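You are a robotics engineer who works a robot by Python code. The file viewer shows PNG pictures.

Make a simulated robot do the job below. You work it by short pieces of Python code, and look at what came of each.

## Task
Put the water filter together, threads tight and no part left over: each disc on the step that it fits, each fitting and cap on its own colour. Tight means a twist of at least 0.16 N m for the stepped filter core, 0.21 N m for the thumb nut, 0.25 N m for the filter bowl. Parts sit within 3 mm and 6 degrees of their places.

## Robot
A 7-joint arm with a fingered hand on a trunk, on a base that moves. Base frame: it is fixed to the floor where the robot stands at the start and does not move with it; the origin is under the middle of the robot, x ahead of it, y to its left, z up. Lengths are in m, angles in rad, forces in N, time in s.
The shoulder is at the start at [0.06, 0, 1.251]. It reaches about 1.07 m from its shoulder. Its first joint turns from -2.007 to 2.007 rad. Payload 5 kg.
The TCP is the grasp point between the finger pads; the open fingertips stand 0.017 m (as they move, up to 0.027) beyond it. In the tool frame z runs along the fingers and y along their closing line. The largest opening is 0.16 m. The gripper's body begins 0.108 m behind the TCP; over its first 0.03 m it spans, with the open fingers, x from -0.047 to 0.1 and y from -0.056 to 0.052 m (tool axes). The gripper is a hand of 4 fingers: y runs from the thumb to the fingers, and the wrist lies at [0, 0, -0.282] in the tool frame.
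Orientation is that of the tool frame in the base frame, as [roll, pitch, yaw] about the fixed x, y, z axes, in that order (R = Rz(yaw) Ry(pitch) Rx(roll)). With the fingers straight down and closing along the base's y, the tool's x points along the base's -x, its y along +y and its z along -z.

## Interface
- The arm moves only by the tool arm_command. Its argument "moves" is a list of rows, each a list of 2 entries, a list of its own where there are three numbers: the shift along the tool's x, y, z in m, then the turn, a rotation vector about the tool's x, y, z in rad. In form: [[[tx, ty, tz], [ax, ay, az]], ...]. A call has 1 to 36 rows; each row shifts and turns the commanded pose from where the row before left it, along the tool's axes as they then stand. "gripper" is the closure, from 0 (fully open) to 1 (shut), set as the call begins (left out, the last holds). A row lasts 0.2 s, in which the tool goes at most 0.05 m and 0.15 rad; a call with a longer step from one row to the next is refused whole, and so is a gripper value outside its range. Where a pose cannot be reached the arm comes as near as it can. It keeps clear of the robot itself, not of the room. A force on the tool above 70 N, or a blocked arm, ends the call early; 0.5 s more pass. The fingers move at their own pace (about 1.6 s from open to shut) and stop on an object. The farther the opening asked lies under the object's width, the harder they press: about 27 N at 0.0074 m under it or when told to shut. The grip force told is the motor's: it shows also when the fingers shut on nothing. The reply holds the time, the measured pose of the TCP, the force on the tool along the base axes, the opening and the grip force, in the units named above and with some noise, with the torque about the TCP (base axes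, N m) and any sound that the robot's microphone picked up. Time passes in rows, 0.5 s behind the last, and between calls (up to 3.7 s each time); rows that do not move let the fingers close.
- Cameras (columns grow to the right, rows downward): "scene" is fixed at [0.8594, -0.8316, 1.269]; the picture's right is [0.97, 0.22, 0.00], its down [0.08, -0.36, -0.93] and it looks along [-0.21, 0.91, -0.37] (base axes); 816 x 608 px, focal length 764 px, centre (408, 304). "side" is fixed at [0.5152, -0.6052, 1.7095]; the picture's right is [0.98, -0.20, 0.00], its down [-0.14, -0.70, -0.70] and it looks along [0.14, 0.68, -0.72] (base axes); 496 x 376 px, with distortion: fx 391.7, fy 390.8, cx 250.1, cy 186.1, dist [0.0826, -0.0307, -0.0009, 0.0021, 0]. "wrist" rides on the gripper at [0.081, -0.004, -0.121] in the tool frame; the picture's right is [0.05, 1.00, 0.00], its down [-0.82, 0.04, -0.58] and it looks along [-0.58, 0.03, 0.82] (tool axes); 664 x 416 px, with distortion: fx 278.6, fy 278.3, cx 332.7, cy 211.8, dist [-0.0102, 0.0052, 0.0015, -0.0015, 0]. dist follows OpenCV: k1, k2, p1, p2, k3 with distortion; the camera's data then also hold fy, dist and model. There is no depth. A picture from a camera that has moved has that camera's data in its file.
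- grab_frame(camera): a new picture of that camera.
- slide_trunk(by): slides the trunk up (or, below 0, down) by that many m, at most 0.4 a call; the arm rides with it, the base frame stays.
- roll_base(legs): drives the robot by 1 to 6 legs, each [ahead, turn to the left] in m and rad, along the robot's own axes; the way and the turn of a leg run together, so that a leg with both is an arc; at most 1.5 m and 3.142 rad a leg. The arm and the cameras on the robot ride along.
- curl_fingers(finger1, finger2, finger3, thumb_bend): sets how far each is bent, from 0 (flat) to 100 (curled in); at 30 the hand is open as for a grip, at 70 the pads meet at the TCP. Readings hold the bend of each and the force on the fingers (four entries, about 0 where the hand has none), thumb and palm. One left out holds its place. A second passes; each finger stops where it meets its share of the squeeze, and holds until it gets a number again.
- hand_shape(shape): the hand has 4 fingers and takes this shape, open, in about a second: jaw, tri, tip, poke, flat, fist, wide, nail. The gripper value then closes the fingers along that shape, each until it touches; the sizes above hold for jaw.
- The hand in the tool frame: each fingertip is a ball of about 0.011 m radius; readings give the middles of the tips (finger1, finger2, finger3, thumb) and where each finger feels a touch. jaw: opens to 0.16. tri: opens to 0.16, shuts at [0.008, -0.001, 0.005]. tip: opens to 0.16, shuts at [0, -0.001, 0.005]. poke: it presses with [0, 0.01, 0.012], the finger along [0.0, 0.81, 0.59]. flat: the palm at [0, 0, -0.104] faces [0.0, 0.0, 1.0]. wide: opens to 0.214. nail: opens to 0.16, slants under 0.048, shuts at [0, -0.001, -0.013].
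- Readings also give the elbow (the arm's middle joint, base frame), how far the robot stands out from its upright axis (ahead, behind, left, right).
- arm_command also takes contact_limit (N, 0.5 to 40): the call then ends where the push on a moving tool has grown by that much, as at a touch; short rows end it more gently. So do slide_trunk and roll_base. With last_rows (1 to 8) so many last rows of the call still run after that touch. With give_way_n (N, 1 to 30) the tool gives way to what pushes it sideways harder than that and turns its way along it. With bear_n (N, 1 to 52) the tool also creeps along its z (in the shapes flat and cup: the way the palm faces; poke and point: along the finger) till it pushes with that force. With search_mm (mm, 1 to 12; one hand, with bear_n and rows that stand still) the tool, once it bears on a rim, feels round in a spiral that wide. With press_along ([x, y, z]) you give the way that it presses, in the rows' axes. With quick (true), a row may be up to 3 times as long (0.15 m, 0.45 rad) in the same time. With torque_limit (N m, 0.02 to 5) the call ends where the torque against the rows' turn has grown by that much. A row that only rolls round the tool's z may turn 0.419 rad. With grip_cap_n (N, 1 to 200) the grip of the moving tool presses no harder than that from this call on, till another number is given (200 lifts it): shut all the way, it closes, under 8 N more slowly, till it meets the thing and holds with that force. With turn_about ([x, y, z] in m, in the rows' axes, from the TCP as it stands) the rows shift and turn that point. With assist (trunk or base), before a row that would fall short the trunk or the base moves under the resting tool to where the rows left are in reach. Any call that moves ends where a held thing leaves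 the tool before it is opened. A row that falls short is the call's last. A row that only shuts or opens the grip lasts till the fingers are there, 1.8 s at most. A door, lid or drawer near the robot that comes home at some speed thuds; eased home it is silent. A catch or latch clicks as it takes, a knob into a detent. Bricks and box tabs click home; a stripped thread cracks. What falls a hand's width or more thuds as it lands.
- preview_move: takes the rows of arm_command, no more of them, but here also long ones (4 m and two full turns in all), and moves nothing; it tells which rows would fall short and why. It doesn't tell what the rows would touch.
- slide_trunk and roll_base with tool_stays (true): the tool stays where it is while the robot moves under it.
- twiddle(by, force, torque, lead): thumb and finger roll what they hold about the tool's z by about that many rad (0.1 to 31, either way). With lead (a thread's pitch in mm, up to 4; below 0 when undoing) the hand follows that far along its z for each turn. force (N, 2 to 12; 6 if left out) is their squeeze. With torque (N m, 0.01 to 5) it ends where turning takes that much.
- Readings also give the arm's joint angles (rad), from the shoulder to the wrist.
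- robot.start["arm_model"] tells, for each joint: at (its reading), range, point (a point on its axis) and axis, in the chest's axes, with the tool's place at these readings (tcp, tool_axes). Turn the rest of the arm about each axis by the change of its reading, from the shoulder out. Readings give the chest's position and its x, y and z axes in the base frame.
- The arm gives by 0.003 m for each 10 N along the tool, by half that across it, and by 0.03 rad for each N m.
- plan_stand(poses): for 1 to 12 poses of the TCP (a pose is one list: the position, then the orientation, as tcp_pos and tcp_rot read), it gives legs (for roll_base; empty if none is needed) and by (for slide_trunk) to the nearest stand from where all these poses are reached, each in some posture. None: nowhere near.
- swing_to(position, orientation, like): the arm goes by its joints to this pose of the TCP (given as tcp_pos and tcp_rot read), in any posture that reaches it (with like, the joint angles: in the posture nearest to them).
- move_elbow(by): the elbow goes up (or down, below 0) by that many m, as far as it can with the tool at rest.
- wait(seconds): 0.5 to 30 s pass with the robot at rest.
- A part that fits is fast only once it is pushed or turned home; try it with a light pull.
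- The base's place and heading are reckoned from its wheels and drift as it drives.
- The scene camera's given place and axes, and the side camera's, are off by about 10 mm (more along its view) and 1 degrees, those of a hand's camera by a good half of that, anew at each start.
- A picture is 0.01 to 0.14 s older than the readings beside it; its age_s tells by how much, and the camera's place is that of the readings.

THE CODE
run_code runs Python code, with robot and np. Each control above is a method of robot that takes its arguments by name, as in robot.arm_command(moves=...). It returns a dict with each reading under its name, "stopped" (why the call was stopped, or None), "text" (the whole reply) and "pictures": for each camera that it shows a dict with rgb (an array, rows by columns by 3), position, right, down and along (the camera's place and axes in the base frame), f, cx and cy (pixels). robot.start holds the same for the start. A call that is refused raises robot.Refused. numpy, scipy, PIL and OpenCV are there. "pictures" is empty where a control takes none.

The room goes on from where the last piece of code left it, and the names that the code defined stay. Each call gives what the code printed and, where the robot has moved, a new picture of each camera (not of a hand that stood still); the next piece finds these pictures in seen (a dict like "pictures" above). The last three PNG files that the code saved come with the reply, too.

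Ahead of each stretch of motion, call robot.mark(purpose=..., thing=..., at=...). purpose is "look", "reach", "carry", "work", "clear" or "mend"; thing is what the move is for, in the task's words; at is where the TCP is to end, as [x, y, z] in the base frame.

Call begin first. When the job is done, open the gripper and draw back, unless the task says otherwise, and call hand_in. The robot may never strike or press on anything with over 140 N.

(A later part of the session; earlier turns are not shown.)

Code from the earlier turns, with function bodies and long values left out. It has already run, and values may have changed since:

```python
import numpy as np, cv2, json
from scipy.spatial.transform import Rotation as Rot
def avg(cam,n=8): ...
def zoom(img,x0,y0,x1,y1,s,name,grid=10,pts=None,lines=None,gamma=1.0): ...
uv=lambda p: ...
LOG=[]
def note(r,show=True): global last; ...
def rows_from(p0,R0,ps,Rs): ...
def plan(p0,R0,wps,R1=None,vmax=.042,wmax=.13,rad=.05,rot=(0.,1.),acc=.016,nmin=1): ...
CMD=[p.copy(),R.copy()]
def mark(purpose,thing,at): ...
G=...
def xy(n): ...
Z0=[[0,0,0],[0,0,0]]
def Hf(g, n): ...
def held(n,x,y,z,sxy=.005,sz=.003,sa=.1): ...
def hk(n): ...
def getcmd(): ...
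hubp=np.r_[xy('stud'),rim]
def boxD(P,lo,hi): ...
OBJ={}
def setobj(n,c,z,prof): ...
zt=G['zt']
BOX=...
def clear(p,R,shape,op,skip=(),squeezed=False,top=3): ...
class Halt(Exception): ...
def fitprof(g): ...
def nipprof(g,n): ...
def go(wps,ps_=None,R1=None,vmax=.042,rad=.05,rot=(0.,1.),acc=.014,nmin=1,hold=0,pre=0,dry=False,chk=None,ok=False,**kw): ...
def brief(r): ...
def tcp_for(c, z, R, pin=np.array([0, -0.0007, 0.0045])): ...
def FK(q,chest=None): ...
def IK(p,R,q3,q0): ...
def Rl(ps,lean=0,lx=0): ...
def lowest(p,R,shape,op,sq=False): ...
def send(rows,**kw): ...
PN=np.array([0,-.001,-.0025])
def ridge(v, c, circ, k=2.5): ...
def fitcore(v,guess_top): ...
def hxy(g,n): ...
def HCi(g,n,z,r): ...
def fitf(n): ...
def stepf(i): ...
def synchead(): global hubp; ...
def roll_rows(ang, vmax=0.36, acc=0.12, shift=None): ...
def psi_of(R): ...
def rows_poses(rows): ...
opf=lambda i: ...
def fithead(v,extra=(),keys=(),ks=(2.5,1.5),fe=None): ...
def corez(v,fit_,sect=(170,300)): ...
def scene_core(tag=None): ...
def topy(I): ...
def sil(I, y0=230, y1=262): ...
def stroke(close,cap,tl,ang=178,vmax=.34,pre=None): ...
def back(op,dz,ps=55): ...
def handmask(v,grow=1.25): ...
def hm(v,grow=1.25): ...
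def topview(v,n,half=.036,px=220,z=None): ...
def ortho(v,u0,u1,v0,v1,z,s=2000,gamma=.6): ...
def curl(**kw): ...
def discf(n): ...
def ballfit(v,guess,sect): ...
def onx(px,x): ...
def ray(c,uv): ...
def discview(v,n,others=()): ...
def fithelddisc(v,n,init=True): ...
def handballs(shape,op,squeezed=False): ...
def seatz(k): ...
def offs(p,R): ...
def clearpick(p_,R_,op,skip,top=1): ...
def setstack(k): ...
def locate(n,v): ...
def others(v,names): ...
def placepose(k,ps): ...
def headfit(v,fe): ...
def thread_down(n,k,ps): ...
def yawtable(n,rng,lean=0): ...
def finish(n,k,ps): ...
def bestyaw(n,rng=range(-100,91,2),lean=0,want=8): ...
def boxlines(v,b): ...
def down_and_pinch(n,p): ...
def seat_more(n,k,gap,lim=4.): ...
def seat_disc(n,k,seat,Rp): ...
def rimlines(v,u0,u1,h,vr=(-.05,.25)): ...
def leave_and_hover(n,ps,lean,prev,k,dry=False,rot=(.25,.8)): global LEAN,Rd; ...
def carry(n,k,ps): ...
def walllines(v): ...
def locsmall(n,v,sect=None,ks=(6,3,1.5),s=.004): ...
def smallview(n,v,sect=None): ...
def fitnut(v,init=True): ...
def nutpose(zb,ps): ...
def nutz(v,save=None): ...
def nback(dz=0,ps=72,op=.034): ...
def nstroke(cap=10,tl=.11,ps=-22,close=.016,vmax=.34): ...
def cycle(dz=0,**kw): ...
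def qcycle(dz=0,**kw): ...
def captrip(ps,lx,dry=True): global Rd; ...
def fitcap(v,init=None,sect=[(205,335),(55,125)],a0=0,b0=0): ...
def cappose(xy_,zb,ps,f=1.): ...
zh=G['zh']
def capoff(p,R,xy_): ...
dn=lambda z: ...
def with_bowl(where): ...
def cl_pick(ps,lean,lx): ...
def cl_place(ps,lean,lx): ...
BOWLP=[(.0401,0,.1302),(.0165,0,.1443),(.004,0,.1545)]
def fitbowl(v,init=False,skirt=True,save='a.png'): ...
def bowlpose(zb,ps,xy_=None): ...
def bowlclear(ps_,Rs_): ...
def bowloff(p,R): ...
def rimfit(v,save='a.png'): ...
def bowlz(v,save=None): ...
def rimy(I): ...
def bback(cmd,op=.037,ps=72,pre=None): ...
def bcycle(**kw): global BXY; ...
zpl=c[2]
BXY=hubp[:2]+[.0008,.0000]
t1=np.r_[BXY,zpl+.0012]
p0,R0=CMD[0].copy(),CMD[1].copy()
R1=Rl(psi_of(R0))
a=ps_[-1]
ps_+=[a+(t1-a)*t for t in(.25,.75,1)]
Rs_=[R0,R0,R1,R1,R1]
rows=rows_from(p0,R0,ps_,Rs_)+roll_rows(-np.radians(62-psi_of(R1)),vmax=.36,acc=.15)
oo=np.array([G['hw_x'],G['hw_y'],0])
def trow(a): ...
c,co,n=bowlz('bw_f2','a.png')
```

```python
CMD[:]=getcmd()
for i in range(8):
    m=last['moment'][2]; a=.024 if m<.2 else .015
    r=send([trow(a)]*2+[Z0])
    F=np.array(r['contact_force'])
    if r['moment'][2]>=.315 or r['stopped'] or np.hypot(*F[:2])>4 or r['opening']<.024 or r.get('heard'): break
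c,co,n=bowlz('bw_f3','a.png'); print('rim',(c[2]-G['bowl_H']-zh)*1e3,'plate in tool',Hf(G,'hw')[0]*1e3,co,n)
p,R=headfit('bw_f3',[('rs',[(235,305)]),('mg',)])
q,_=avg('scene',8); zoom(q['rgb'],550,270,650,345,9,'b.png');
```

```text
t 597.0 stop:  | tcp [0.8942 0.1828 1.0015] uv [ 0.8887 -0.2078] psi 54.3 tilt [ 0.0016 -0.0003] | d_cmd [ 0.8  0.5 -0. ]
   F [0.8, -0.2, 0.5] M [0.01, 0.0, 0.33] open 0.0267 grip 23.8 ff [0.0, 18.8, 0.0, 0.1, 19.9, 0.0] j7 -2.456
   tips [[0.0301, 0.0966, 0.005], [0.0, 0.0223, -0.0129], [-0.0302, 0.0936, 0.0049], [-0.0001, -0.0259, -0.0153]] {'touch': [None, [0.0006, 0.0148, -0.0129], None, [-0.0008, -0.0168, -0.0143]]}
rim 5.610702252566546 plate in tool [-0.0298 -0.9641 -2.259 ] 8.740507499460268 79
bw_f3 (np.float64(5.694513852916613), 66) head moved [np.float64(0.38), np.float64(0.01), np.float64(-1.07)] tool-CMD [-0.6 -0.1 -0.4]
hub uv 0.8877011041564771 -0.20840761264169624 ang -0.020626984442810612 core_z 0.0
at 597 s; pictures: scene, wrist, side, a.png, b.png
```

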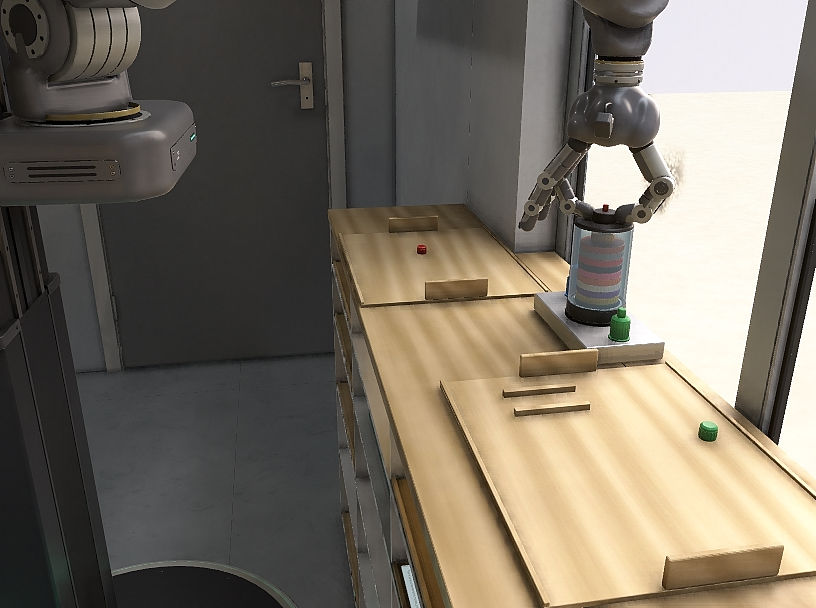

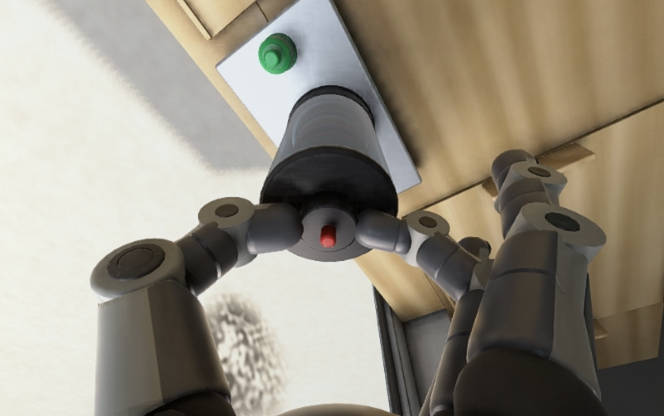

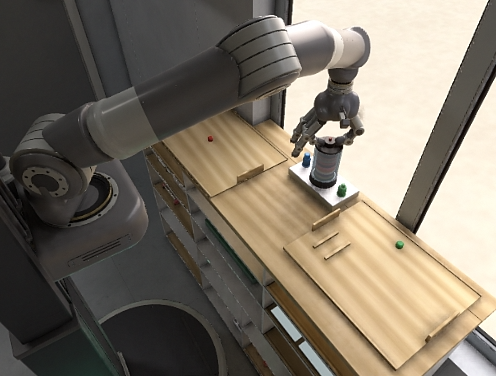

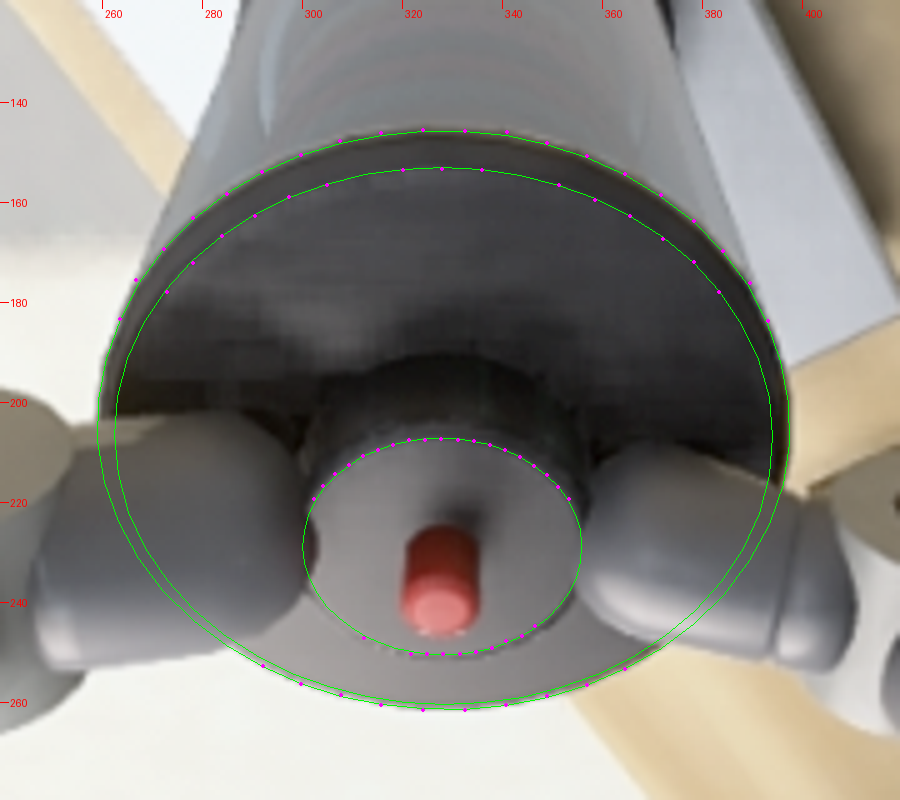

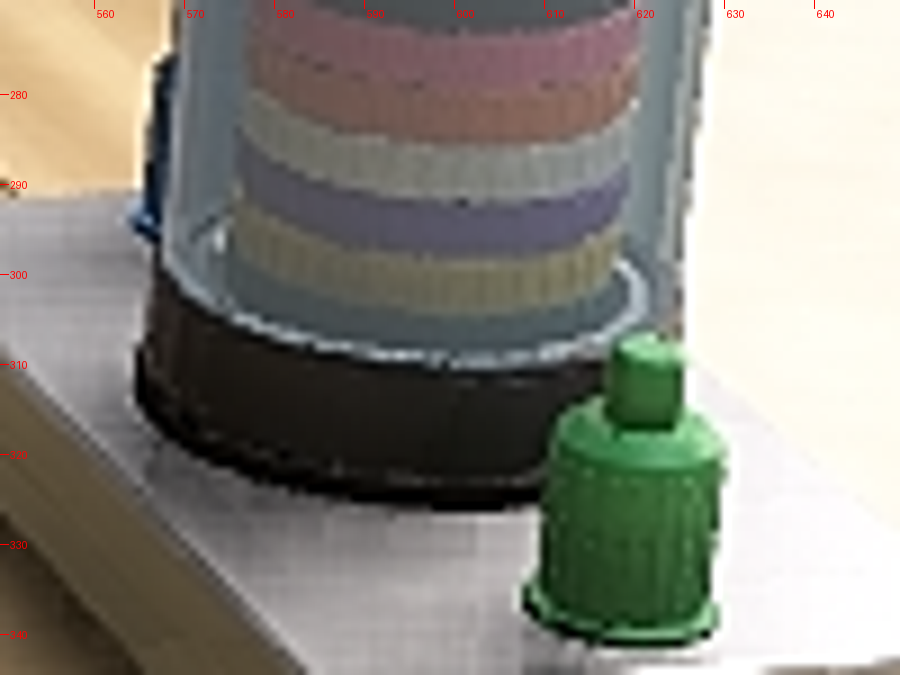

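```python
import inspect
print(hubp, zh, BOWLP, OBJ.keys(), BOX.keys())
setobj('bowl',hubp[:2],zh+.005,BOWLP)
print(OBJ['bowl'])
gp=hxy(G,'gport')[:2]; print('gp',gp,uv(np.r_[gp,0]), 'gcap',xy('gcap'))
for n in OBJ: print(n,[(np.round(c,3),round(r,4),round(a,4),round(b,4)) for c,r,a,b in OBJ[n]][:1],len(OBJ[n]))
sc=robot.grab_frame(camera='scene'); 
```

```text
[0.8935 0.1818 0.8907] 0.8679693974492224 [(0.0401, 0, 0.1302), (0.0165, 0, 0.1443), (0.004, 0, 0.1545)] dict_keys(['gcap', 'rcap', 'collar', 'bport', 'gport', 'gfit', 'bfit', 'core', 'stack', 'nutS', 'bcapS', 'bowl']) dict_keys(['pane', 'post', 'wall', 'plate', 'h1', 'h2', 'h3', 'h4', 'rimF', 'rimB', 'railA', 'railB', 'rimF2', 'rimB2'])
[(array([0.8935, 0.1818]), 0.0401, np.float64(0.8729693974492224), np.float64(1.0031693974492224)), (array([0.8935, 0.1818]), 0.0165, np.float64(0.8729693974492224), np.float64(1.0172693974492224)), (array([0.8935, 0.1818]), 0.004, np.float64(0.8729693974492224), np.float64(1.0274693974492224))]
gp [0.9254 0.1111] [[ 0.8871 -0.2859  0.    ]] gcap [ 1.0168 -0.0813]
gcap [(array([ 1.017, -0.081]), 0.0087, np.float64(0.8465), np.float64(0.8621))] 1
rcap [(array([0.58 , 0.462]), np.float64(0.0083), np.float64(0.8465), np.float64(0.8595))] 1
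collar [(array([0.894, 0.182]), 0.0345, np.float64(0.868), np.float64(0.8907))] 2
bport [(array([0.862, 0.254]), 0.0138, np.float64(0.868), np.float64(0.8692))] 1
gport [(array([0.925, 0.111]), 0.0138, np.float64(0.868), np.float64(0.8692))] 1
gfit [(array([0.925, 0.111]), 0.0118, np.float64(0.8691), np.float64(0.8968))] 2
bfit [(array([0.862, 0.254]), 0.0118, np.float64(0.8691), np.float64(0.8968))] 2
core [(array([0.894, 0.182]), 0.0271, np.float64(0.868), np.float64(0.886))] 12
stack [(array([0.892, 0.182]), 0.0289, np.float64(0.8858), np.float64(0.9751))] 1
nutS [(array([0.892, 0.182]), 0.015, np.float64(0.9758), np.float64(0.9878))] 1
bcapS [(array([0.86 , 0.253]), 0.0089, np.float64(0.898), np.float64(0.9142))] 1
bowl [(array([0.894, 0.182]), 0.0401, np.float64(0.873), np.float64(1.0032))] 3
at 597 s; pictures: none, as the robot has not moved
```

```python
from PIL import Image
for c in('scene','side','wrist'):
    w,_=avg(c,2); Image.fromarray(np.clip(w['rgb'],0,255).astype(np.uint8)).save(f'/tmp/now_{c}.png')
```

```text
at 597 s; pictures: now_scene.png, now_side.png, now_wrist.png
```

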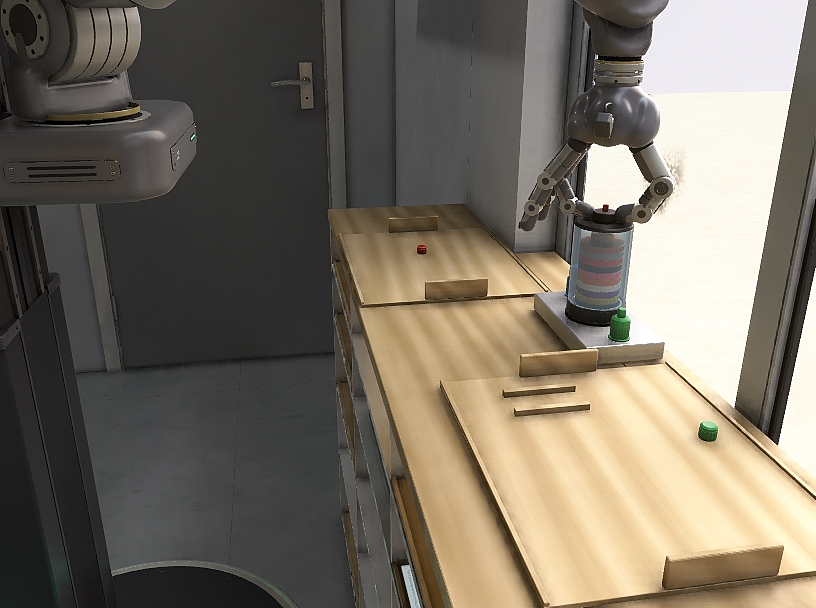

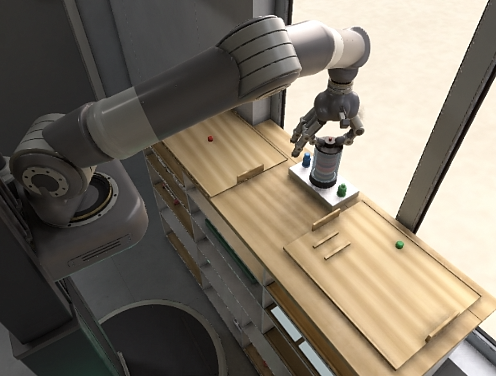

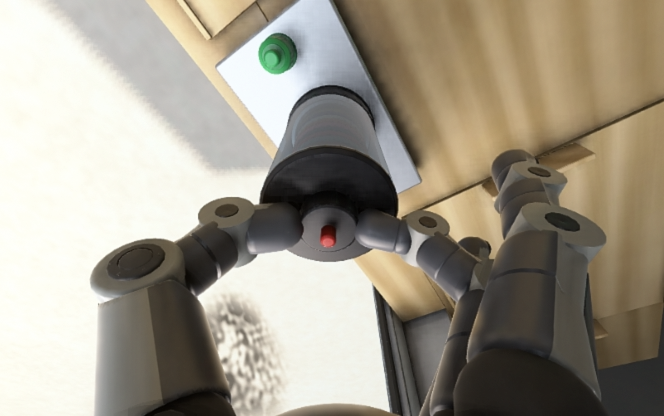

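```python
s0=robot.start['pictures']['scene']['rgb']; s1=np.array(Image.open('/tmp/now_scene.png'))
im=np.hstack([np.array(s0)[60:300,560:800],s1[60:300,560:800]]).astype(np.uint8)
Image.fromarray(im).resize((1440,720),Image.BICUBIC).save('/tmp/cmp.png')
```

```text
at 597 s; pictures: cmp.png
```

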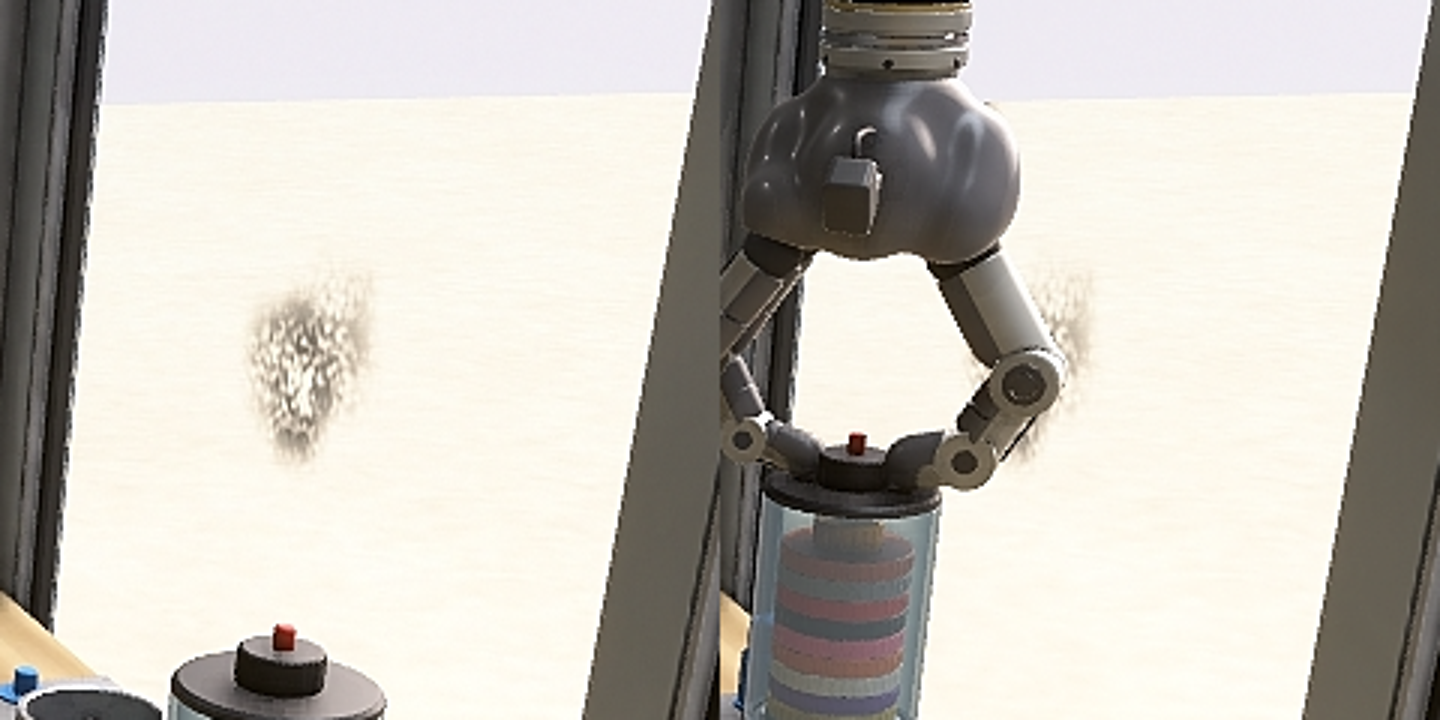

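```python
q0=np.array(last['joint angles'])
print('place')
for lean in(10,15,20,25):
    row=[]
    for ps in(45,55,60,65,70,75):
        c,p_,R_=cl_place(ps,lean,0); q,cost=IK(p_,R_,q0[2],q0)
        row.append((ps,c[0],c[1][:4],c[2],round(q[6],2)))
    print(lean,row)
print('pick')
for lean in(10,15,20,25):
    row=[]
    for ps in(-10,0,10,20,30,40):
        c,p_,R_=cl_pick(ps,lean,0); q,cost=IK(p_,R_,q0[2],q0)
        row.append((ps,c[0],c[1][:5],c[2],round(q[6],2)))
    print(lean,row)
print([ (j['range']) for j in robot.start['arm_model']['joints']] if 'joints' in robot.start['arm_model'] else robot.start['arm_model'].keys())
```

```text
place
10 [(45, -14.0, 'bowl', 'f3', np.float64(-2.31)), (55, -3.9, 'bowl', 'f3', np.float64(-2.54)), (60, 0.6, 'bowl', 'f3', np.float64(-2.65)), (65, 4.6, 'bowl', 'f3', np.float64(-2.76)), (70, 8.1, 'bowl', 'f3', np.float64(-2.87)), (75, 11.3, 'bowl', 'f3', np.float64(-2.98))]
15 [(45, -7.6, 'bowl', 'f3', np.float64(-2.33)), (55, 3.2, 'bowl', 'f3', np.float64(-2.58)), (60, 8.1, 'bowl', 'f3', np.float64(-2.7)), (65, 12.5, 'bowl', 'f3', np.float64(-2.82)), (70, 16.5, 'bowl', 'f3', np.float64(-2.94)), (75, 15.5, 'pane', 'th', np.float64(-3.06))]
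20 [(45, -4.2, 'bowl', 'f3', np.float64(-2.36)), (55, 8.9, 'bowl', 'f3', np.float64(-2.64)), (60, 15.1, 'bowl', 'f3', np.float64(-2.77)), (65, 19.9, 'bowl', 'f3', np.float64(-2.9)), (70, 19.7, 'pane', 'th', np.float64(-3.03)), (75, 16.7, 'pane', 'th', np.float64(-3.15))]
25 [(45, -2.6, 'bowl', 'f3', np.float64(-2.41)), (55, 10.8, 'bowl', 'f3', np.float64(-2.72)), (60, 17.5, 'bowl', 'f3', np.float64(-2.86)), (65, 24.3, 'bowl', 'f3', np.float64(-2.99)), (70, 21.1, 'pane', 'th', np.float64(-3.12)), (75, 17.8, 'pane', 'th', np.float64(-3.24))]
pick
10 [(-10, 16.5, 'post', 'f3', np.float64(-1.66)), (0, 27.1, 'post', 'box', np.float64(-1.88)), (10, 32.8, 'post', 'box', np.float64(-2.1)), (20, 18.1, 'railA', 'f1', np.float64(-2.33)), (30, -1.8, 'railA', 'f1', np.float64(-2.56)), (40, -8.6, 'railA', 'f1', np.float64(-2.79))]
15 [(-10, 20.6, 'post', 'f3', np.float64(-1.54)), (0, 34.7, 'h3', 'f1', np.float64(-1.79)), (10, 33.7, 'railB', 'f1', np.float64(-2.05)), (20, 16.1, 'railA', 'f1', np.float64(-2.31)), (30, -2.4, 'railA', 'f1', np.float64(-2.57)), (40, -8.4, 'railA', 'f1', np.float64(-2.82))]
20 [(-10, 24.4, 'post', 'f3', np.float64(-1.41)), (0, 34.6, 'h3', 'f1', np.float64(-1.7)), (10, 31.0, 'railA', 'f1', np.float64(-2.0)), (20, 14.0, 'railA', 'f1', np.float64(-2.3)), (30, -2.8, 'railA', 'f1', np.float64(-2.6)), (40, -8.4, 'railA', 'f1', np.float64(-2.88))]
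25 [(-10, 28.0, 'post', 'f3', np.float64(-1.26)), (0, 34.7, 'h3', 'f1', np.float64(-1.6)), (10, 27.8, 'railA', 'f1', np.float64(-1.96)), (20, 12.0, 'railA', 'f1', np.float64(-2.32)), (30, -3.1, 'railA', 'f1', np.float64(-2.65)), (40, -8.5, 'railA', 'f1', np.float64(-2.95))]
dict_keys(['at', 'range', 'point', 'axis', 'slides', 'tcp', 'tool_axes'])
at 597 s; pictures: none, as the robot has not moved
```

```python
print(PN, len(LOG))
for i,r in enumerate(LOG[-60:]):
    print(len(LOG)-60+i, r['clock'], np.round(r['tcp_pos'],4), np.round(r['tcp_rot'],2), r['opening'], r['contact_force'], r.get('touch'), r.get('fingertips')[1], r.get('fingertips')[3], r.get('heard'))
```

```text
8, -0.0136]] [0.0004, 0.0144, -0.0118] [-0.0008, -0.0186, -0.0149] None
225 499.5 [0.8595 0.2527 0.8976] [ 3.1   0.   -1.72] 0.0115 [0.6, -1.0, -0.2] [None, [0.0012, 0.0077, -0.0127], None, [-0.0011, -0.0094, -0.0138]] [0.0004, 0.0144, -0.0118] [-0.0008, -0.0186, -0.0149] None
226 502.0 [0.8606 0.2535 0.8954] [ 3.11  0.   -1.72] 0.0135 [-0.8, -0.5, 5.1] [None, [0.0011, 0.0091, -0.0121], None, [-0.0013, -0.0093, -0.0128]] [-0.0004, 0.0161, -0.0122] [-0.0003, -0.0186, -0.0155] None
227 502.8 [0.8593 0.2542 0.895 ] [ 3.11 -0.01 -1.72] 0.0203 [-0.2, -0.4, 0.4] None [0.0005, 0.0204, -0.0125] [0.0002, -0.0231, -0.0149] snap
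228 506.0 [0.9492 0.0105 0.9981] [-3.14 -0.   -2.05] 0.0472 [0.6, -0.8, -0.5] None [-0.0002, 0.0327, -0.0117] [-0.0004, -0.0354, -0.0138] None
229 508.1 [0.9498 0.0091 0.9751] [-3.14 -0.   -2.05] 0.0423 [-1.2, -0.4, 1.0] [None, [-0.002, 0.0262, -0.001], None, None] [0.0002, 0.0316, -0.0119] [0.0007, -0.0345, -0.0139] None
230 509.5 [0.9503 0.0113 0.9753] [-3.14 -0.   -2.05] 0.0279 [0.0, -1.1, 0.9] [None, [0.0008, 0.0155, -0.0115], None, [0.0002, -0.0179, -0.0146]] [0.0003, 0.0225, -0.0128] [0.0003, -0.0273, -0.0153] None
231 511.1 [0.9512 0.0123 0.9945] [-3.14 -0.   -2.05] 0.0268 [0.9, 0.1, -1.8] [None, [0.0012, 0.015, -0.0118], None, [0.0001, -0.0168, -0.0138]] [0.0001, 0.023, -0.0121] [0.0003, -0.0273, -0.0153] None
232 514.4 [0.891  0.1818 1.1127] [ 3.13  0.   -1.49] 0.0268 [0.4, -0.9, -1.2] [None, [0.0012, 0.0148, -0.0121], None, [-0.0001, -0.0171, -0.0141]] [0.0001, 0.023, -0.0121] [0.0003, -0.0273, -0.0153] None
233 516.5 [0.8907 0.1802 1.0254] [ 3.13 -0.   -1.48] 0.0268 [-0.2, -0.2, -2.1] [None, [0.001, 0.0155, -0.0118], None, [-0.0003, -0.0172, -0.014]] [0.0001, 0.023, -0.0121] [0.0003, -0.0273, -0.0153] None
234 518.1 [0.8925 0.1822 1.0148] [ 3.13 -0.01 -1.48] 0.0267 [1.4, 0.8, -1.5] [None, [0.0004, 0.0148, -0.0129], None, [-0.0004, -0.017, -0.0132]] [-0.0002, 0.0232, -0.0134] [0.0003, -0.027, -0.014] None
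235 519.2 [0.8927 0.1823 1.0147] [ 3.13 -0.01 -1.48] 0.0268 [-0.7, -0.6, -1.2] [None, [0.0017, 0.0149, -0.0131], None, [0.0002, -0.0182, -0.013]] [-0.0002, 0.0232, -0.0134] [0.0003, -0.027, -0.014] None
236 522.4 [0.8924 0.1836 1.0122] [ 3.13 -0.   -3.1 ] 0.0275 [0.6, -0.5, 3.1] [None, [0.0009, 0.0147, -0.0128], None, [-0.0002, -0.0188, -0.0125]] [-0.0002, 0.0232, -0.0134] [0.0003, -0.0271, -0.0141] None
237 526.2 [0.8923 0.1834 1.014 ] [ 3.14  0.   -1.45] 0.0377 [0.3, 0.3, 0.5] [None, None, None, [-0.0004, -0.0321, -0.0021]] [-0.0009, 0.0287, -0.0122] [0.0001, -0.0316, -0.0138] None
238 528.4 [0.8913 0.1817 1.0121] [-3.14  0.01 -3.1 ] 0.0268 [-1.5, 2.4, -0.2] [None, [-0.0012, 0.0157, -0.0123], None, [0.0001, -0.016, -0.0144]] [-0.0001, 0.0228, -0.0121] [0.0, -0.027, -0.0141] None
239 531.0 [0.8936 0.1817 1.0136] [ 3.14  0.   -1.45] 0.0369 [0.2, -0.2, -0.4] None [-0.0004, 0.029, -0.0119] [-0.0001, -0.0305, -0.0142] None
240 533.2 [0.8921 0.182  1.0123] [-3.14 -0.   -3.1 ] 0.0262 [-3.7, -0.1, -1.0] [None, [-0.001, 0.016, -0.0127], None, [0.0008, -0.016, -0.0132]] [-0.0005, 0.0242, -0.0116] [-0.0003, -0.0266, -0.0146] None
241 536.0 [0.893  0.1822 1.0136] [ 3.14  0.   -1.45] 0.0367 [0.2, -0.9, 1.0] None [-0.0002, 0.0284, -0.011] [-0.0003, -0.0308, -0.0132] None
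242 538.6 [0.8936 0.1822 1.011 ] [-3.14  0.   -3.1 ] 0.0267 [-2.1, 1.0, -0.4] [None, [0.0009, 0.0148, -0.011], None, [-0.0009, -0.0157, -0.0142]] [0.0008, 0.0239, -0.0119] [0.0005, -0.0258, -0.0144] None
243 541.4 [0.8933 0.1811 1.0112] [ 3.14  0.   -1.45] 0.0366 [-0.1, -0.1, -0.1] [None, [0.0033, 0.0218, -0.001], None, None] [-0.0009, 0.029, -0.012] [0.0004, -0.0307, -0.0136] None
244 544.0 [0.8917 0.1824 1.0103] [-3.14  0.   -3.1 ] 0.0261 [-3.5, 0.6, 0.0] [None, [0.001, 0.015, -0.0118], None, [-0.0001, -0.0157, -0.014]] [0.0003, 0.0232, -0.0124] [0.0003, -0.0255, -0.0129] None
245 546.7 [0.8936 0.1811 1.0109] [ 3.14  0.   -1.45] 0.0367 [-0.2, 1.0, -0.4] None [0.0, 0.0296, -0.0123] [-0.0001, -0.0317, -0.0138] None
246 549.3 [0.8935 0.1808 1.0091] [ 3.14 -0.   -3.09] 0.027 [-1.9, 2.8, 1.3] [None, [0.0013, 0.0153, -0.0117], None, [-0.0004, -0.0158, -0.0135]] [-0.0007, 0.0224, -0.0127] [-0.0005, -0.0274, -0.0145] None
247 551.8 [0.8937 0.1814 1.0099] [-3.14  0.   -1.45] 0.037 [-0.1, 0.5, -0.1] None [0.0006, 0.0286, -0.0124] [0.0006, -0.0322, -0.0144] None
248 554.4 [0.8937 0.1832 1.0089] [ 3.14  0.   -3.1 ] 0.0264 [-0.3, 1.7, -0.3] [None, [0.0017, 0.0151, -0.0117], None, [-0.0013, -0.0162, -0.014]] [0.0, 0.023, -0.0122] [0.0, -0.0261, -0.0135] None
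249 557.0 [0.8937 0.1827 1.0078] [ 3.14  0.   -1.45] 0.0368 [0.2, -0.4, -0.1] None [0.0004, 0.0288, -0.0127] [-0.0001, -0.0305, -0.0142] None
250 559.6 [0.8929 0.1824 1.0072] [-3.14  0.   -3.1 ] 0.0272 [-1.8, 2.3, -0.4] [None, [0.0013, 0.0157, -0.0124], None, [-0.0016, -0.0168, -0.0138]] [0.0001, 0.0233, -0.0121] [-0.0005, -0.0266, -0.0152] None
251 562.3 [0.8936 0.1816 1.0068] [ 3.14  0.   -1.45] 0.0366 [-1.1, 0.0, -0.9] None [-0.0001, 0.0272, -0.012] [-0.0007, -0.031, -0.0137] None
252 564.5 [0.8931 0.1821 1.0069] [-3.14  0.   -3.1 ] 0.0263 [-1.1, 2.3, -1.0] [None, [0.001, 0.0161, -0.0125], None, [-0.0002, -0.0162, -0.0128]] [-0.0002, 0.0228, -0.0125] [-0.0005, -0.0268, -0.0137] None
253 567.2 [0.8937 0.1816 1.0068] [-3.14  0.   -1.45] 0.0358 [-0.8, -0.1, 1.6] [None, [0.0008, 0.0219, -0.0005], None, None] [0.0004, 0.0287, -0.0106] [0.0007, -0.0308, -0.013] None
254 569.9 [0.8938 0.1831 1.0052] [-3.14  0.   -3.1 ] 0.0266 [-1.0, 2.6, 0.3] [None, [0.0003, 0.0151, -0.0119], None, [-0.0013, -0.0149, -0.0143]] [0.0003, 0.0234, -0.0117] [0.0, -0.027, -0.0153] None
255 572.6 [0.8936 0.1814 1.0058] [ 3.14  0.   -1.45] 0.0367 [0.6, -0.5, 0.9] None [-0.0001, 0.0296, -0.0124] [0.0004, -0.031, -0.0141] None
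256 575.4 [0.8929 0.1822 1.0042] [-3.14  0.   -3.09] 0.0267 [-0.5, 2.7, 0.0] [None, [0.0007, 0.0161, -0.0124], None, [-0.0006, -0.0161, -0.0128]] [-0.0001, 0.0245, -0.0121] [-0.0005, -0.0262, -0.0134] None
257 578.1 [0.8926 0.1813 1.0039] [-3.14  0.   -1.45] 0.0364 [-0.8, -0.1, 0.5] [None, [0.003, 0.0229, -0.0009], None, None] [-0.0001, 0.0288, -0.0114] [0.0001, -0.031, -0.0143] None
258 580.8 [0.8927 0.1826 1.0023] [-3.14  0.   -3.09] 0.0267 [-1.6, 2.2, -0.7] [None, [0.0015, 0.0163, -0.0119], None, [-0.0011, -0.0159, -0.0141]] [-0.0001, 0.0242, -0.0121] [0.0, -0.0269, -0.0147] None
259 583.5 [0.893  0.1818 1.0042] [ 3.14  0.   -1.45] 0.0363 [1.0, 0.0, 0.1] None [0.0004, 0.0285, -0.0115] [0.0002, -0.0315, -0.0138] None
260 586.6 [0.8864 0.1876 1.0041] [ 3.14  0.   -3.09] 0.0206 [-8.2, 2.5, 0.6] [None, [-0.0064, 0.0111, -0.0042], None, [0.0008, -0.0232, -0.004]] [0.0004, 0.0183, -0.0132] [-0.0007, -0.0222, -0.0164] None
261 588.3 [0.8785 0.1833 1.0033] [ 3.14  0.   -3.09] 0.0167 [-6.1, -0.6, 0.6] [None, [-0.0063, 0.0099, -0.0042], None, [-0.0081, -0.0133, -0.0058]] [0.0001, 0.0165, -0.012] [0.0, -0.0221, -0.0148] None
262 590.0 [0.8742 0.1803 1.0027] [ 3.14  0.   -3.09] 0.0164 [-0.2, 0.2, 1.4] [None, [-0.0016, 0.0161, -0.0051], None, [0.0003, -0.0216, -0.0027]] [-0.0004, 0.0183, -0.0122] [0.0003, -0.0222, -0.0138] None
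263 592.7 [0.894  0.1812 1.0043] [-3.14  0.   -1.62] 0.0403 [0.4, 1.0, -0.1] None [-0.0004, 0.0305, -0.0119] [0.0001, -0.0331, -0.014] None
264 593.3 [0.8924 0.1824 1.0027] [-3.14  0.   -1.63] 0.0409 [0.2, -0.2, 1.6] [None, [0.0009, 0.024, -0.0008], None, None] [-0.0004, 0.0305, -0.0119] [0.0001, -0.0331, -0.014] None
265 595.0 [0.8942 0.1824 1.0015] [-3.14  0.   -1.63] 0.0268 [0.7, -0.2, -0.2] [None, [-0.0003, 0.0144, -0.0133], None, [-0.0002, -0.0166, -0.0131]] [-0.0002, 0.0226, -0.0126] [-0.0001, -0.0259, -0.0153] None
266 596.2 [0.8942 0.1826 1.0015] [-3.14  0.   -1.72] 0.0268 [-0.3, 0.3, 0.5] [None, [0.0003, 0.0147, -0.0126], None, [-0.001, -0.017, -0.0135]] [-0.0002, 0.0226, -0.0126] [-0.0001, -0.0259, -0.0153] None
267 597.0 [0.8942 0.1828 1.0015] [-3.14  0.   -1.76] 0.0267 [0.8, -0.2, 0.5] [None, [0.0006, 0.0148, -0.0129], None, [-0.0008, -0.0168, -0.0143]] [0.0, 0.0223, -0.0129] [-0.0001, -0.0259, -0.0153] None
at 597 s; pictures: none, as the robot has not moved
```

```python
PC=np.array([0,-.001,-.0138])
Rd=Rl(5,20); pd=tcp_for(xy('gcap'),zt+.012,Rd,PC); print(pd)
print(clearpick(pd,Rd,.026,['gcap'],3), clear(pd,Rd,'nail2',.026,['gcap'],False,3))
p0=CMD[0].copy(); hov=pd+[0,0,.024]
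wps=[p0+[0,0,.05], (p0+hov)/2*[1,1,0]+[0,0,1.03], hov+[0,0,.05], hov]
go(wps,R1=Rd,rad=.04,rot=(.15,.9),pre=1,dry=True,chk=('nail2',.041,['bowl','nutS','stack','core'],False))
ps_,Rs_=plan(CMD[0],CMD[1],wps,Rd,vmax=.042,rad=.04,rot=(.15,.9),acc=.014,nmin=1)
for p_,R_ in zip(ps_,Rs_): print(np.round(uv(p_),3), clear(p_,R_,'nail2',.041,['nutS','stack','core'],False,2))
```

```text
[ 1.0204 -0.0781  0.8455]
[(np.float64(14.7), 'rimB2', 'f3'), (np.float64(35.2), 'h3', 'f1'), (np.float64(43.2), 'railA', 'f1')] [(14.7, 'rimB2', 'f3'), (35.2, 'h3', 'f1'), (43.2, 'railA', 'f1')]
13 rows; clearance [(16.7, 'pane', 'th', 2), (16.7, 'post', 'th', 6), (18.4, 'gcap', 'th', 12), (33.1, 'rimB2', 'th', 12)]
every row is in reach
[[ 0.888 -0.208  1.015]] [(7.7, 'bowl', 'f2'), (16.9, 'pane', 'th')]
[[ 0.888 -0.216  1.04 ]] [(16.7, 'pane', 'th'), (23.6, 'bowl', 'f2')]
[[ 0.889 -0.255  1.045]] [(19.5, 'pane', 'th'), (32.8, 'bowl', 'f2')]
[[ 0.89  -0.295  1.039]] [(26.4, 'pane', 'th'), (43.8, 'bowl', 'f3')]
[[ 0.891 -0.335  1.031]] [(20.1, 'post', 'th'), (30.7, 'bowl', 'f3')]
[[ 0.891 -0.372  1.015]] [(16.7, 'post', 'th'), (18.2, 'bowl', 'f3')]
[[ 0.892 -0.404  0.991]] [(24.1, 'bowl', 'f3'), (25.9, 'post', 'th')]
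[[ 0.893 -0.437  0.966]] [(34.2, 'post', 'th'), (51.1, 'bowl', 'f3')]
[[ 0.894 -0.469  0.941]] [(42.1, 'post', 'th'), (58.6, 'h3', 'f1')]
[[ 0.894 -0.493  0.909]] [(43.4, 'h3', 'f1'), (47.3, 'post', 'f3')]
[[ 0.894 -0.498  0.883]] [(28.4, 'gcap', 'th'), (36.0, 'h3', 'f1')]
[[ 0.894 -0.498  0.869]] [(18.4, 'gcap', 'th'), (33.1, 'rimB2', 'th')]
at 597 s; pictures: scene, wrist, side
```

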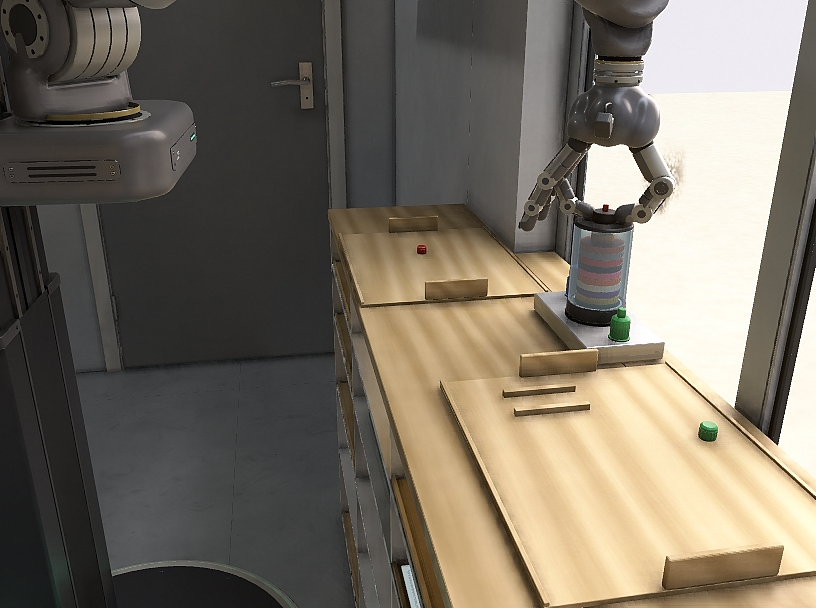

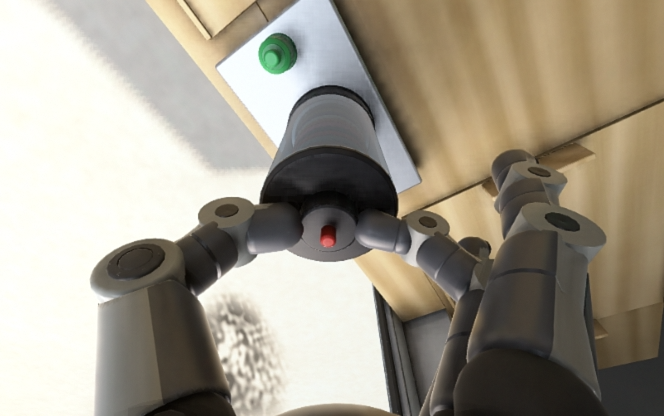

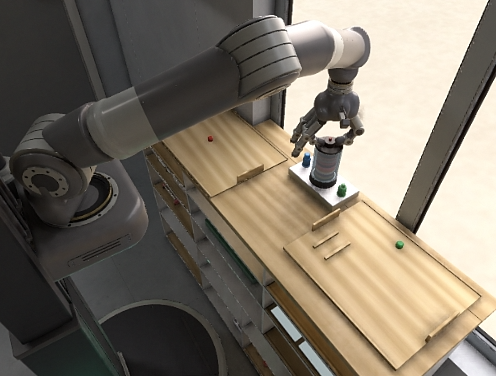

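```python
for i in list(range(215,231))+[263,264,265]:
    r=LOG[i]; print(i,r['opening'],r['grasp_force'],r['bend'],r['finger forces'],r['fingertips'][0],r['fingertips'][2],None if r['touch'] is None else (r['touch'][0],r['touch'][2]))
```

```text
215 0.035 0.0 [4.0, 66.0, 6.0, 51.0] [0.1, 0.4, 0.0, 0.1, 0.0, 0.0] [0.0305, 0.1215, -0.0125] [-0.0302, 0.12, -0.0118] (None, None)
Traceback (most recent call last):
  File "code248", line 2, in <module>
    r=LOG[i]; print(i,r['opening'],r['grasp_force'],r['bend'],r['finger forces'],r['fingertips'][0],r['fingertips'][2],None if r['touch'] is None else (r['touch'][0],r['touch'][2]))
                                                                                                                               ~^^^^^^^^^
KeyError: 'touch'
at 597 s; pictures: none, as the robot has not moved
```

```python
for i in list(range(215,231))+[263,264,265]:
    r=LOG[i]; t=r.get('touch'); print(i,r['opening'],r['grasp_force'],r['bend'],r['finger forces'],r['fingertips'][0],r['fingertips'][2],None if t is None else (t[0],t[2]))
```

```text
215 0.035 0.0 [4.0, 66.0, 6.0, 51.0] [0.1, 0.4, 0.0, 0.1, 0.0, 0.0] [0.0305, 0.1215, -0.0125] [-0.0302, 0.12, -0.0118] (None, None)
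216 0.0354 0.1 [2.0, 66.0, 3.0, 51.0] [0.0, 0.1, 0.0, 0.0, 0.0, 0.1] [0.0302, 0.1239, -0.0157] [-0.0303, 0.1218, -0.0136] None
217 0.0261 0.0 [1.0, 69.0, 2.0, 54.0] [0.1, 0.0, 0.1, 0.0, 1.7, 0.0] [0.0307, 0.1254, -0.015] [-0.03, 0.1237, -0.0138] (None, None)
218 0.0136 9.5 [9.0, 72.0, 16.0, 57.0] [3.2, 7.9, 2.7, 0.0, 8.1, 0.0] [0.0299, 0.1148, -0.0054] [-0.0297, 0.1088, -0.0031] ([0.0295, 0.1137, 0.0024], [-0.0299, 0.1082, 0.0054])
219 0.0136 10.5 [16.0, 72.0, 22.0, 57.0] [0.0, 7.9, 0.1, 0.1, 8.1, 0.1] [0.0304, 0.1074, -0.0006] [-0.0296, 0.1005, 0.0036] (None, None)
220 0.0136 10.1 [16.0, 73.0, 22.0, 57.0] [0.1, 7.7, 0.0, 0.0, 7.9, 0.0] [0.0305, 0.1059, -0.0004] [-0.03, 0.0997, 0.003] (None, None)
221 0.0134 10.0 [16.0, 73.0, 22.0, 57.0] [0.1, 8.2, 0.0, 0.1, 8.3, 0.1] [0.0305, 0.1059, -0.0004] [-0.03, 0.0997, 0.003] (None, None)
222 0.0136 9.9 [16.0, 73.0, 22.0, 57.0] [0.0, 8.8, 0.1, 0.1, 8.9, 0.0] [0.0305, 0.1059, -0.0004] [-0.03, 0.0997, 0.003] (None, None)
223 0.0133 10.2 [16.0, 73.0, 22.0, 57.0] [0.0, 7.9, 0.0, 0.0, 8.0, 0.0] [0.0305, 0.1059, -0.0004] [-0.03, 0.0997, 0.003] (None, None)
224 0.0116 20.1 [26.0, 73.0, 27.0, 57.0] [0.0, 17.8, 0.0, 0.0, 18.4, 0.0] [0.0296, 0.0957, 0.0036] [-0.0301, 0.096, 0.0046] (None, None)
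225 0.0115 20.2 [26.0, 73.0, 27.0, 57.0] [0.1, 17.3, 0.0, 0.1, 17.4, 0.0] [0.0299, 0.0947, 0.0048] [-0.0301, 0.096, 0.0046] (None, None)
226 0.0135 20.3 [26.0, 73.0, 27.0, 57.0] [0.0, 20.6, 0.0, 0.0, 20.9, 0.0] [0.0299, 0.0947, 0.0048] [-0.0301, 0.096, 0.0046] (None, None)
227 0.0203 0.0 [26.0, 71.0, 27.0, 55.0] [0.0, 0.1, 0.0, 0.0, 0.0, 0.0] [0.0299, 0.0947, 0.0048] [-0.0302, 0.0947, 0.004] None
228 0.0472 0.1 [1.0, 63.0, 2.0, 46.0] [0.1, 0.1, 0.0, 0.1, 0.1, 0.1] [0.03, 0.1255, -0.0151] [-0.0296, 0.1253, -0.0159] None
229 0.0423 0.2 [1.0, 64.0, 1.0, 47.0] [0.0, 1.7, 0.0, 0.1, 0.1, 0.1] [0.03, 0.1255, -0.0151] [-0.0296, 0.1253, -0.0159] (None, None)
230 0.0279 13.7 [16.0, 70.0, 16.0, 53.0] [0.0, 11.2, 0.0, 0.0, 11.2, 0.0] [0.0301, 0.1079, -0.0018] [-0.0304, 0.1077, -0.0023] (None, None)
263 0.0403 0.1 [2.0, 64.0, 1.0, 50.0] [0.1, 0.0, 0.0, 0.0, 0.0, 0.0] [0.0298, 0.1251, -0.0149] [-0.0292, 0.1243, -0.0147] None
264 0.0409 0.0 [2.0, 65.0, 1.0, 50.0] [0.0, 2.0, 0.1, 0.1, 0.0, 0.0] [0.0298, 0.1251, -0.0149] [-0.0292, 0.1243, -0.0147] (None, None)
265 0.0268 23.9 [22.0, 70.0, 22.0, 53.0] [0.1, 20.3, 0.0, 0.0, 20.9, 0.1] [0.0303, 0.1016, 0.0015] [-0.0306, 0.1011, 0.0019] (None, None)
at 597 s; pictures: none, as the robot has not moved
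```

```python
def tipz(R_):
    p_=tcp_for(xy('gcap'),zt+.012,R_,PC)
    f=lambda q:round(((p_+R_@np.array(q))[2]-zt)*1e3,1)
    return dict(f1=f([.03,.125,-.015]),f1sq=f([.03,.107,-.0005]),f3sq=f([-.03,.1,.0035]),f2o=f([0,.0235,-.0122]),tho=f([0,-.0255,-.0145]),f2=f([0,.016,-.0122]),th=f([0,-.0186,-.015]))
for lean,lx in((0,-1.7),(12,-4),(15,-4),(15,-5),(18,-5),(20,-5),(20,-6)):
    R_=Rl(5,lean,lx); print(lean,lx,tipz(R_))
    row=[]
    for ps in(58,62,66,70):
        R_=Rl(ps,lean,lx); p_=tcp_for(gp,zh+.042,R_,PC); c=min(clear(p_,R_,'nail2',.014,['gfit'],True,1)[0],clear(p_,R_,'nail2',.022,['gfit'],False,1)[0]); q,_=IK(p_,R_,q0[2],q0)
        row.append((ps,c[0],c[1][:4],c[2],float(round(q[6],2))))
    print('   ',row)
```

```text
0 -1.7 {'f1': np.float64(16.9), 'f1sq': np.float64(1.9), 'f3sq': np.float64(-2.3), 'f2o': np.float64(11.1), 'tho': np.float64(12.0), 'f2': np.float64(10.9), 'th': np.float64(12.7)}
    [(58, -17.0, 'bowl', 'f3', -2.6), (62, -14.3, 'bowl', 'f3', -2.67), (66, -12.0, 'bowl', 'f3', -2.74), (70, -9.9, 'bowl', 'f3', -2.81)]
12 -4 {'f1': np.float64(15.7), 'f1sq': np.float64(0.3), 'f3sq': np.float64(8.4), 'f2o': np.float64(12.1), 'tho': np.float64(11.0), 'f2': np.float64(11.6), 'th': np.float64(11.9)}
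    [(58, -1.4, 'bowl', 'f3', -2.72), (62, 2.0, 'bowl', 'f3', -2.8), (66, 5.3, 'bowl', 'f3', -2.89), (70, 8.0, 'bowl', 'f3', -2.98)]
15 -4 {'f1': np.float64(14.2), 'f1sq': np.float64(-1.0), 'f3sq': np.float64(10.1), 'f2o': np.float64(12.2), 'tho': np.float64(11.0), 'f2': np.float64(11.6), 'th': np.float64(11.9)}
    [(58, 2.1, 'bowl', 'f3', -2.74), (62, 5.9, 'bowl', 'f3', -2.83), (66, 9.2, 'bowl', 'f3', -2.92), (70, 12.4, 'bowl', 'f3', -3.01)]
15 -5 {'f1': np.float64(16.4), 'f1sq': np.float64(0.9), 'f3sq': np.float64(11.9), 'f2o': np.float64(12.6), 'tho': np.float64(10.5), 'f2': np.float64(11.9), 'th': np.float64(11.6)}
    [(58, 1.9, 'bowl', 'f3', -2.76), (62, 5.6, 'bowl', 'f3', -2.85), (66, 8.9, 'bowl', 'f3', -2.94), (70, 12.0, 'bowl', 'f3', -3.03)]
18 -5 {'f1': np.float64(14.9), 'f1sq': np.float64(-0.4), 'f3sq': np.float64(13.6), 'f2o': np.float64(12.6), 'tho': np.float64(10.5), 'f2': np.float64(12.0), 'th': np.float64(11.6)}
    [(58, 5.4, 'bowl', 'f3', -2.79), (62, 9.1, 'bowl', 'f3', -2.89), (66, 12.7, 'bowl', 'f3', -2.98), (70, 14.9, 'pane', 'th', -3.07)]
20 -5 {'f1': np.float64(13.9), 'f1sq': np.float64(-1.3), 'f3sq': np.float64(14.8), 'f2o': np.float64(12.6), 'tho': np.float64(10.5), 'f2': np.float64(12.0), 'th': np.float64(11.6)}
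    [(58, 7.5, 'bowl', 'f3', -2.81), (62, 11.5, 'bowl', 'f3', -2.91), (66, 15.1, 'bowl', 'f3', -3.0), (70, 15.4, 'pane', 'th', -3.09)]
20 -6 {'f1': np.float64(16.1), 'f1sq': np.float64(0.7), 'f3sq': np.float64(16.6), 'f2o': np.float64(13.1), 'tho': np.float64(10.1), 'f2': np.float64(12.3), 'th': np.float64(11.3)}
    [(58, 7.1, 'bowl', 'f3', -2.83), (62, 11.2, 'bowl', 'f3', -2.93), (66, 14.7, 'bowl', 'f3', -3.02), (70, 14.9, 'pane', 'th', -3.11)]
at 597 s; pictures: none, as the robot has not moved
```

```python
def rows_via(poses):
    p,R=CMD[0].copy(),CMD[1].copy(); rows=[]
    for p1,R1 in poses:
        rows.append([[float(x) for x in R.T@(p1-p)],[float(x) for x in Rot.from_matrix(R.T@R1).as_rotvec()]]); p,R=p1,R1
    return rows
for lean,lx,ps in((15,-3,70),(15,-3,68),(17,-3.5,67),(20,-4,63),(20,-4,66),(20,-4,70)):
    Ra=Rl(5,lean,lx); pa=tcp_for(xy('gcap'),zt+.012,Ra,PC)
    Rb=Rl(ps,lean,lx); pb=tcp_for(gp,zh+.042,Rb,PC)
    rows=rows_via([(CMD[0]+[0,0,.05],CMD[1]),(pa+[0,0,.1],Ra),(pa,Ra),(pa+[0,0,.08],Ra),(pb+[0,0,.04],Rb),(pb,Rb)])
    t=robot.preview_move(moves=rows)['text']
    c=clear(pb,Rb,'nail2',.014,['gfit'],True,3)
    print(lean,lx,ps,t.split('\n')[0][:200],c,tipz(Ra)['f1'])
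    print('    j7 vs q3',[(q3,float(round(IK(pb,Rb,q3,q0)[0][6],2))) for q3 in(.5,.75,.95,1.15,1.4)])
```

```text
15 -3 70 every row is in reach [(12.6, 'bowl', 'f3'), (17.3, 'pane', 'th'), (25.6, 'stack', 'f3')] 12.0
    j7 vs q3 [(0.5, -3.24), (0.75, -3.09), (0.95, -3.0), (1.15, -2.94), (1.4, -2.94)]
15 -3 68 every row is in reach [(11.2, 'bowl', 'f3'), (18.4, 'pane', 'th'), (23.7, 'stack', 'f3')] 12.0
    j7 vs q3 [(0.5, -3.2), (0.75, -3.05), (0.95, -2.95), (1.15, -2.9), (1.4, -2.9)]
17 -3.5 67 every row is in reach [(12.8, 'bowl', 'f3'), (19.2, 'pane', 'th'), (25.0, 'stack', 'f3')] 12.1
    j7 vs q3 [(0.5, -3.23), (0.75, -3.06), (0.95, -2.96), (1.15, -2.9), (1.4, -2.9)]
20 -4 63 every row is in reach [(12.7, 'bowl', 'f3'), (22.4, 'pane', 'th'), (24.0, 'stack', 'f3')] 11.7
    j7 vs q3 [(0.5, -3.22), (0.75, -3.04), (0.95, -2.92), (1.15, -2.85), (1.4, -2.83)]
20 -4 66 every row is in reach [(15.5, 'bowl', 'f3'), (20.4, 'pane', 'th'), (26.8, 'gport', 'th')] 11.7
    j7 vs q3 [(0.5, -3.28), (0.75, -3.1), (0.95, -2.99), (1.15, -2.92), (1.4, -2.9)]
20 -4 70 every row is in reach [(17.9, 'pane', 'th'), (18.9, 'bowl', 'f3'), (26.8, 'gport', 'th')] 11.7
    j7 vs q3 [(0.5, -3.35), (0.75, -3.19), (0.95, -3.08), (1.15, -3.01), (1.4, -2.99)]
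at 597 s; pictures: scene, wrist, side
```

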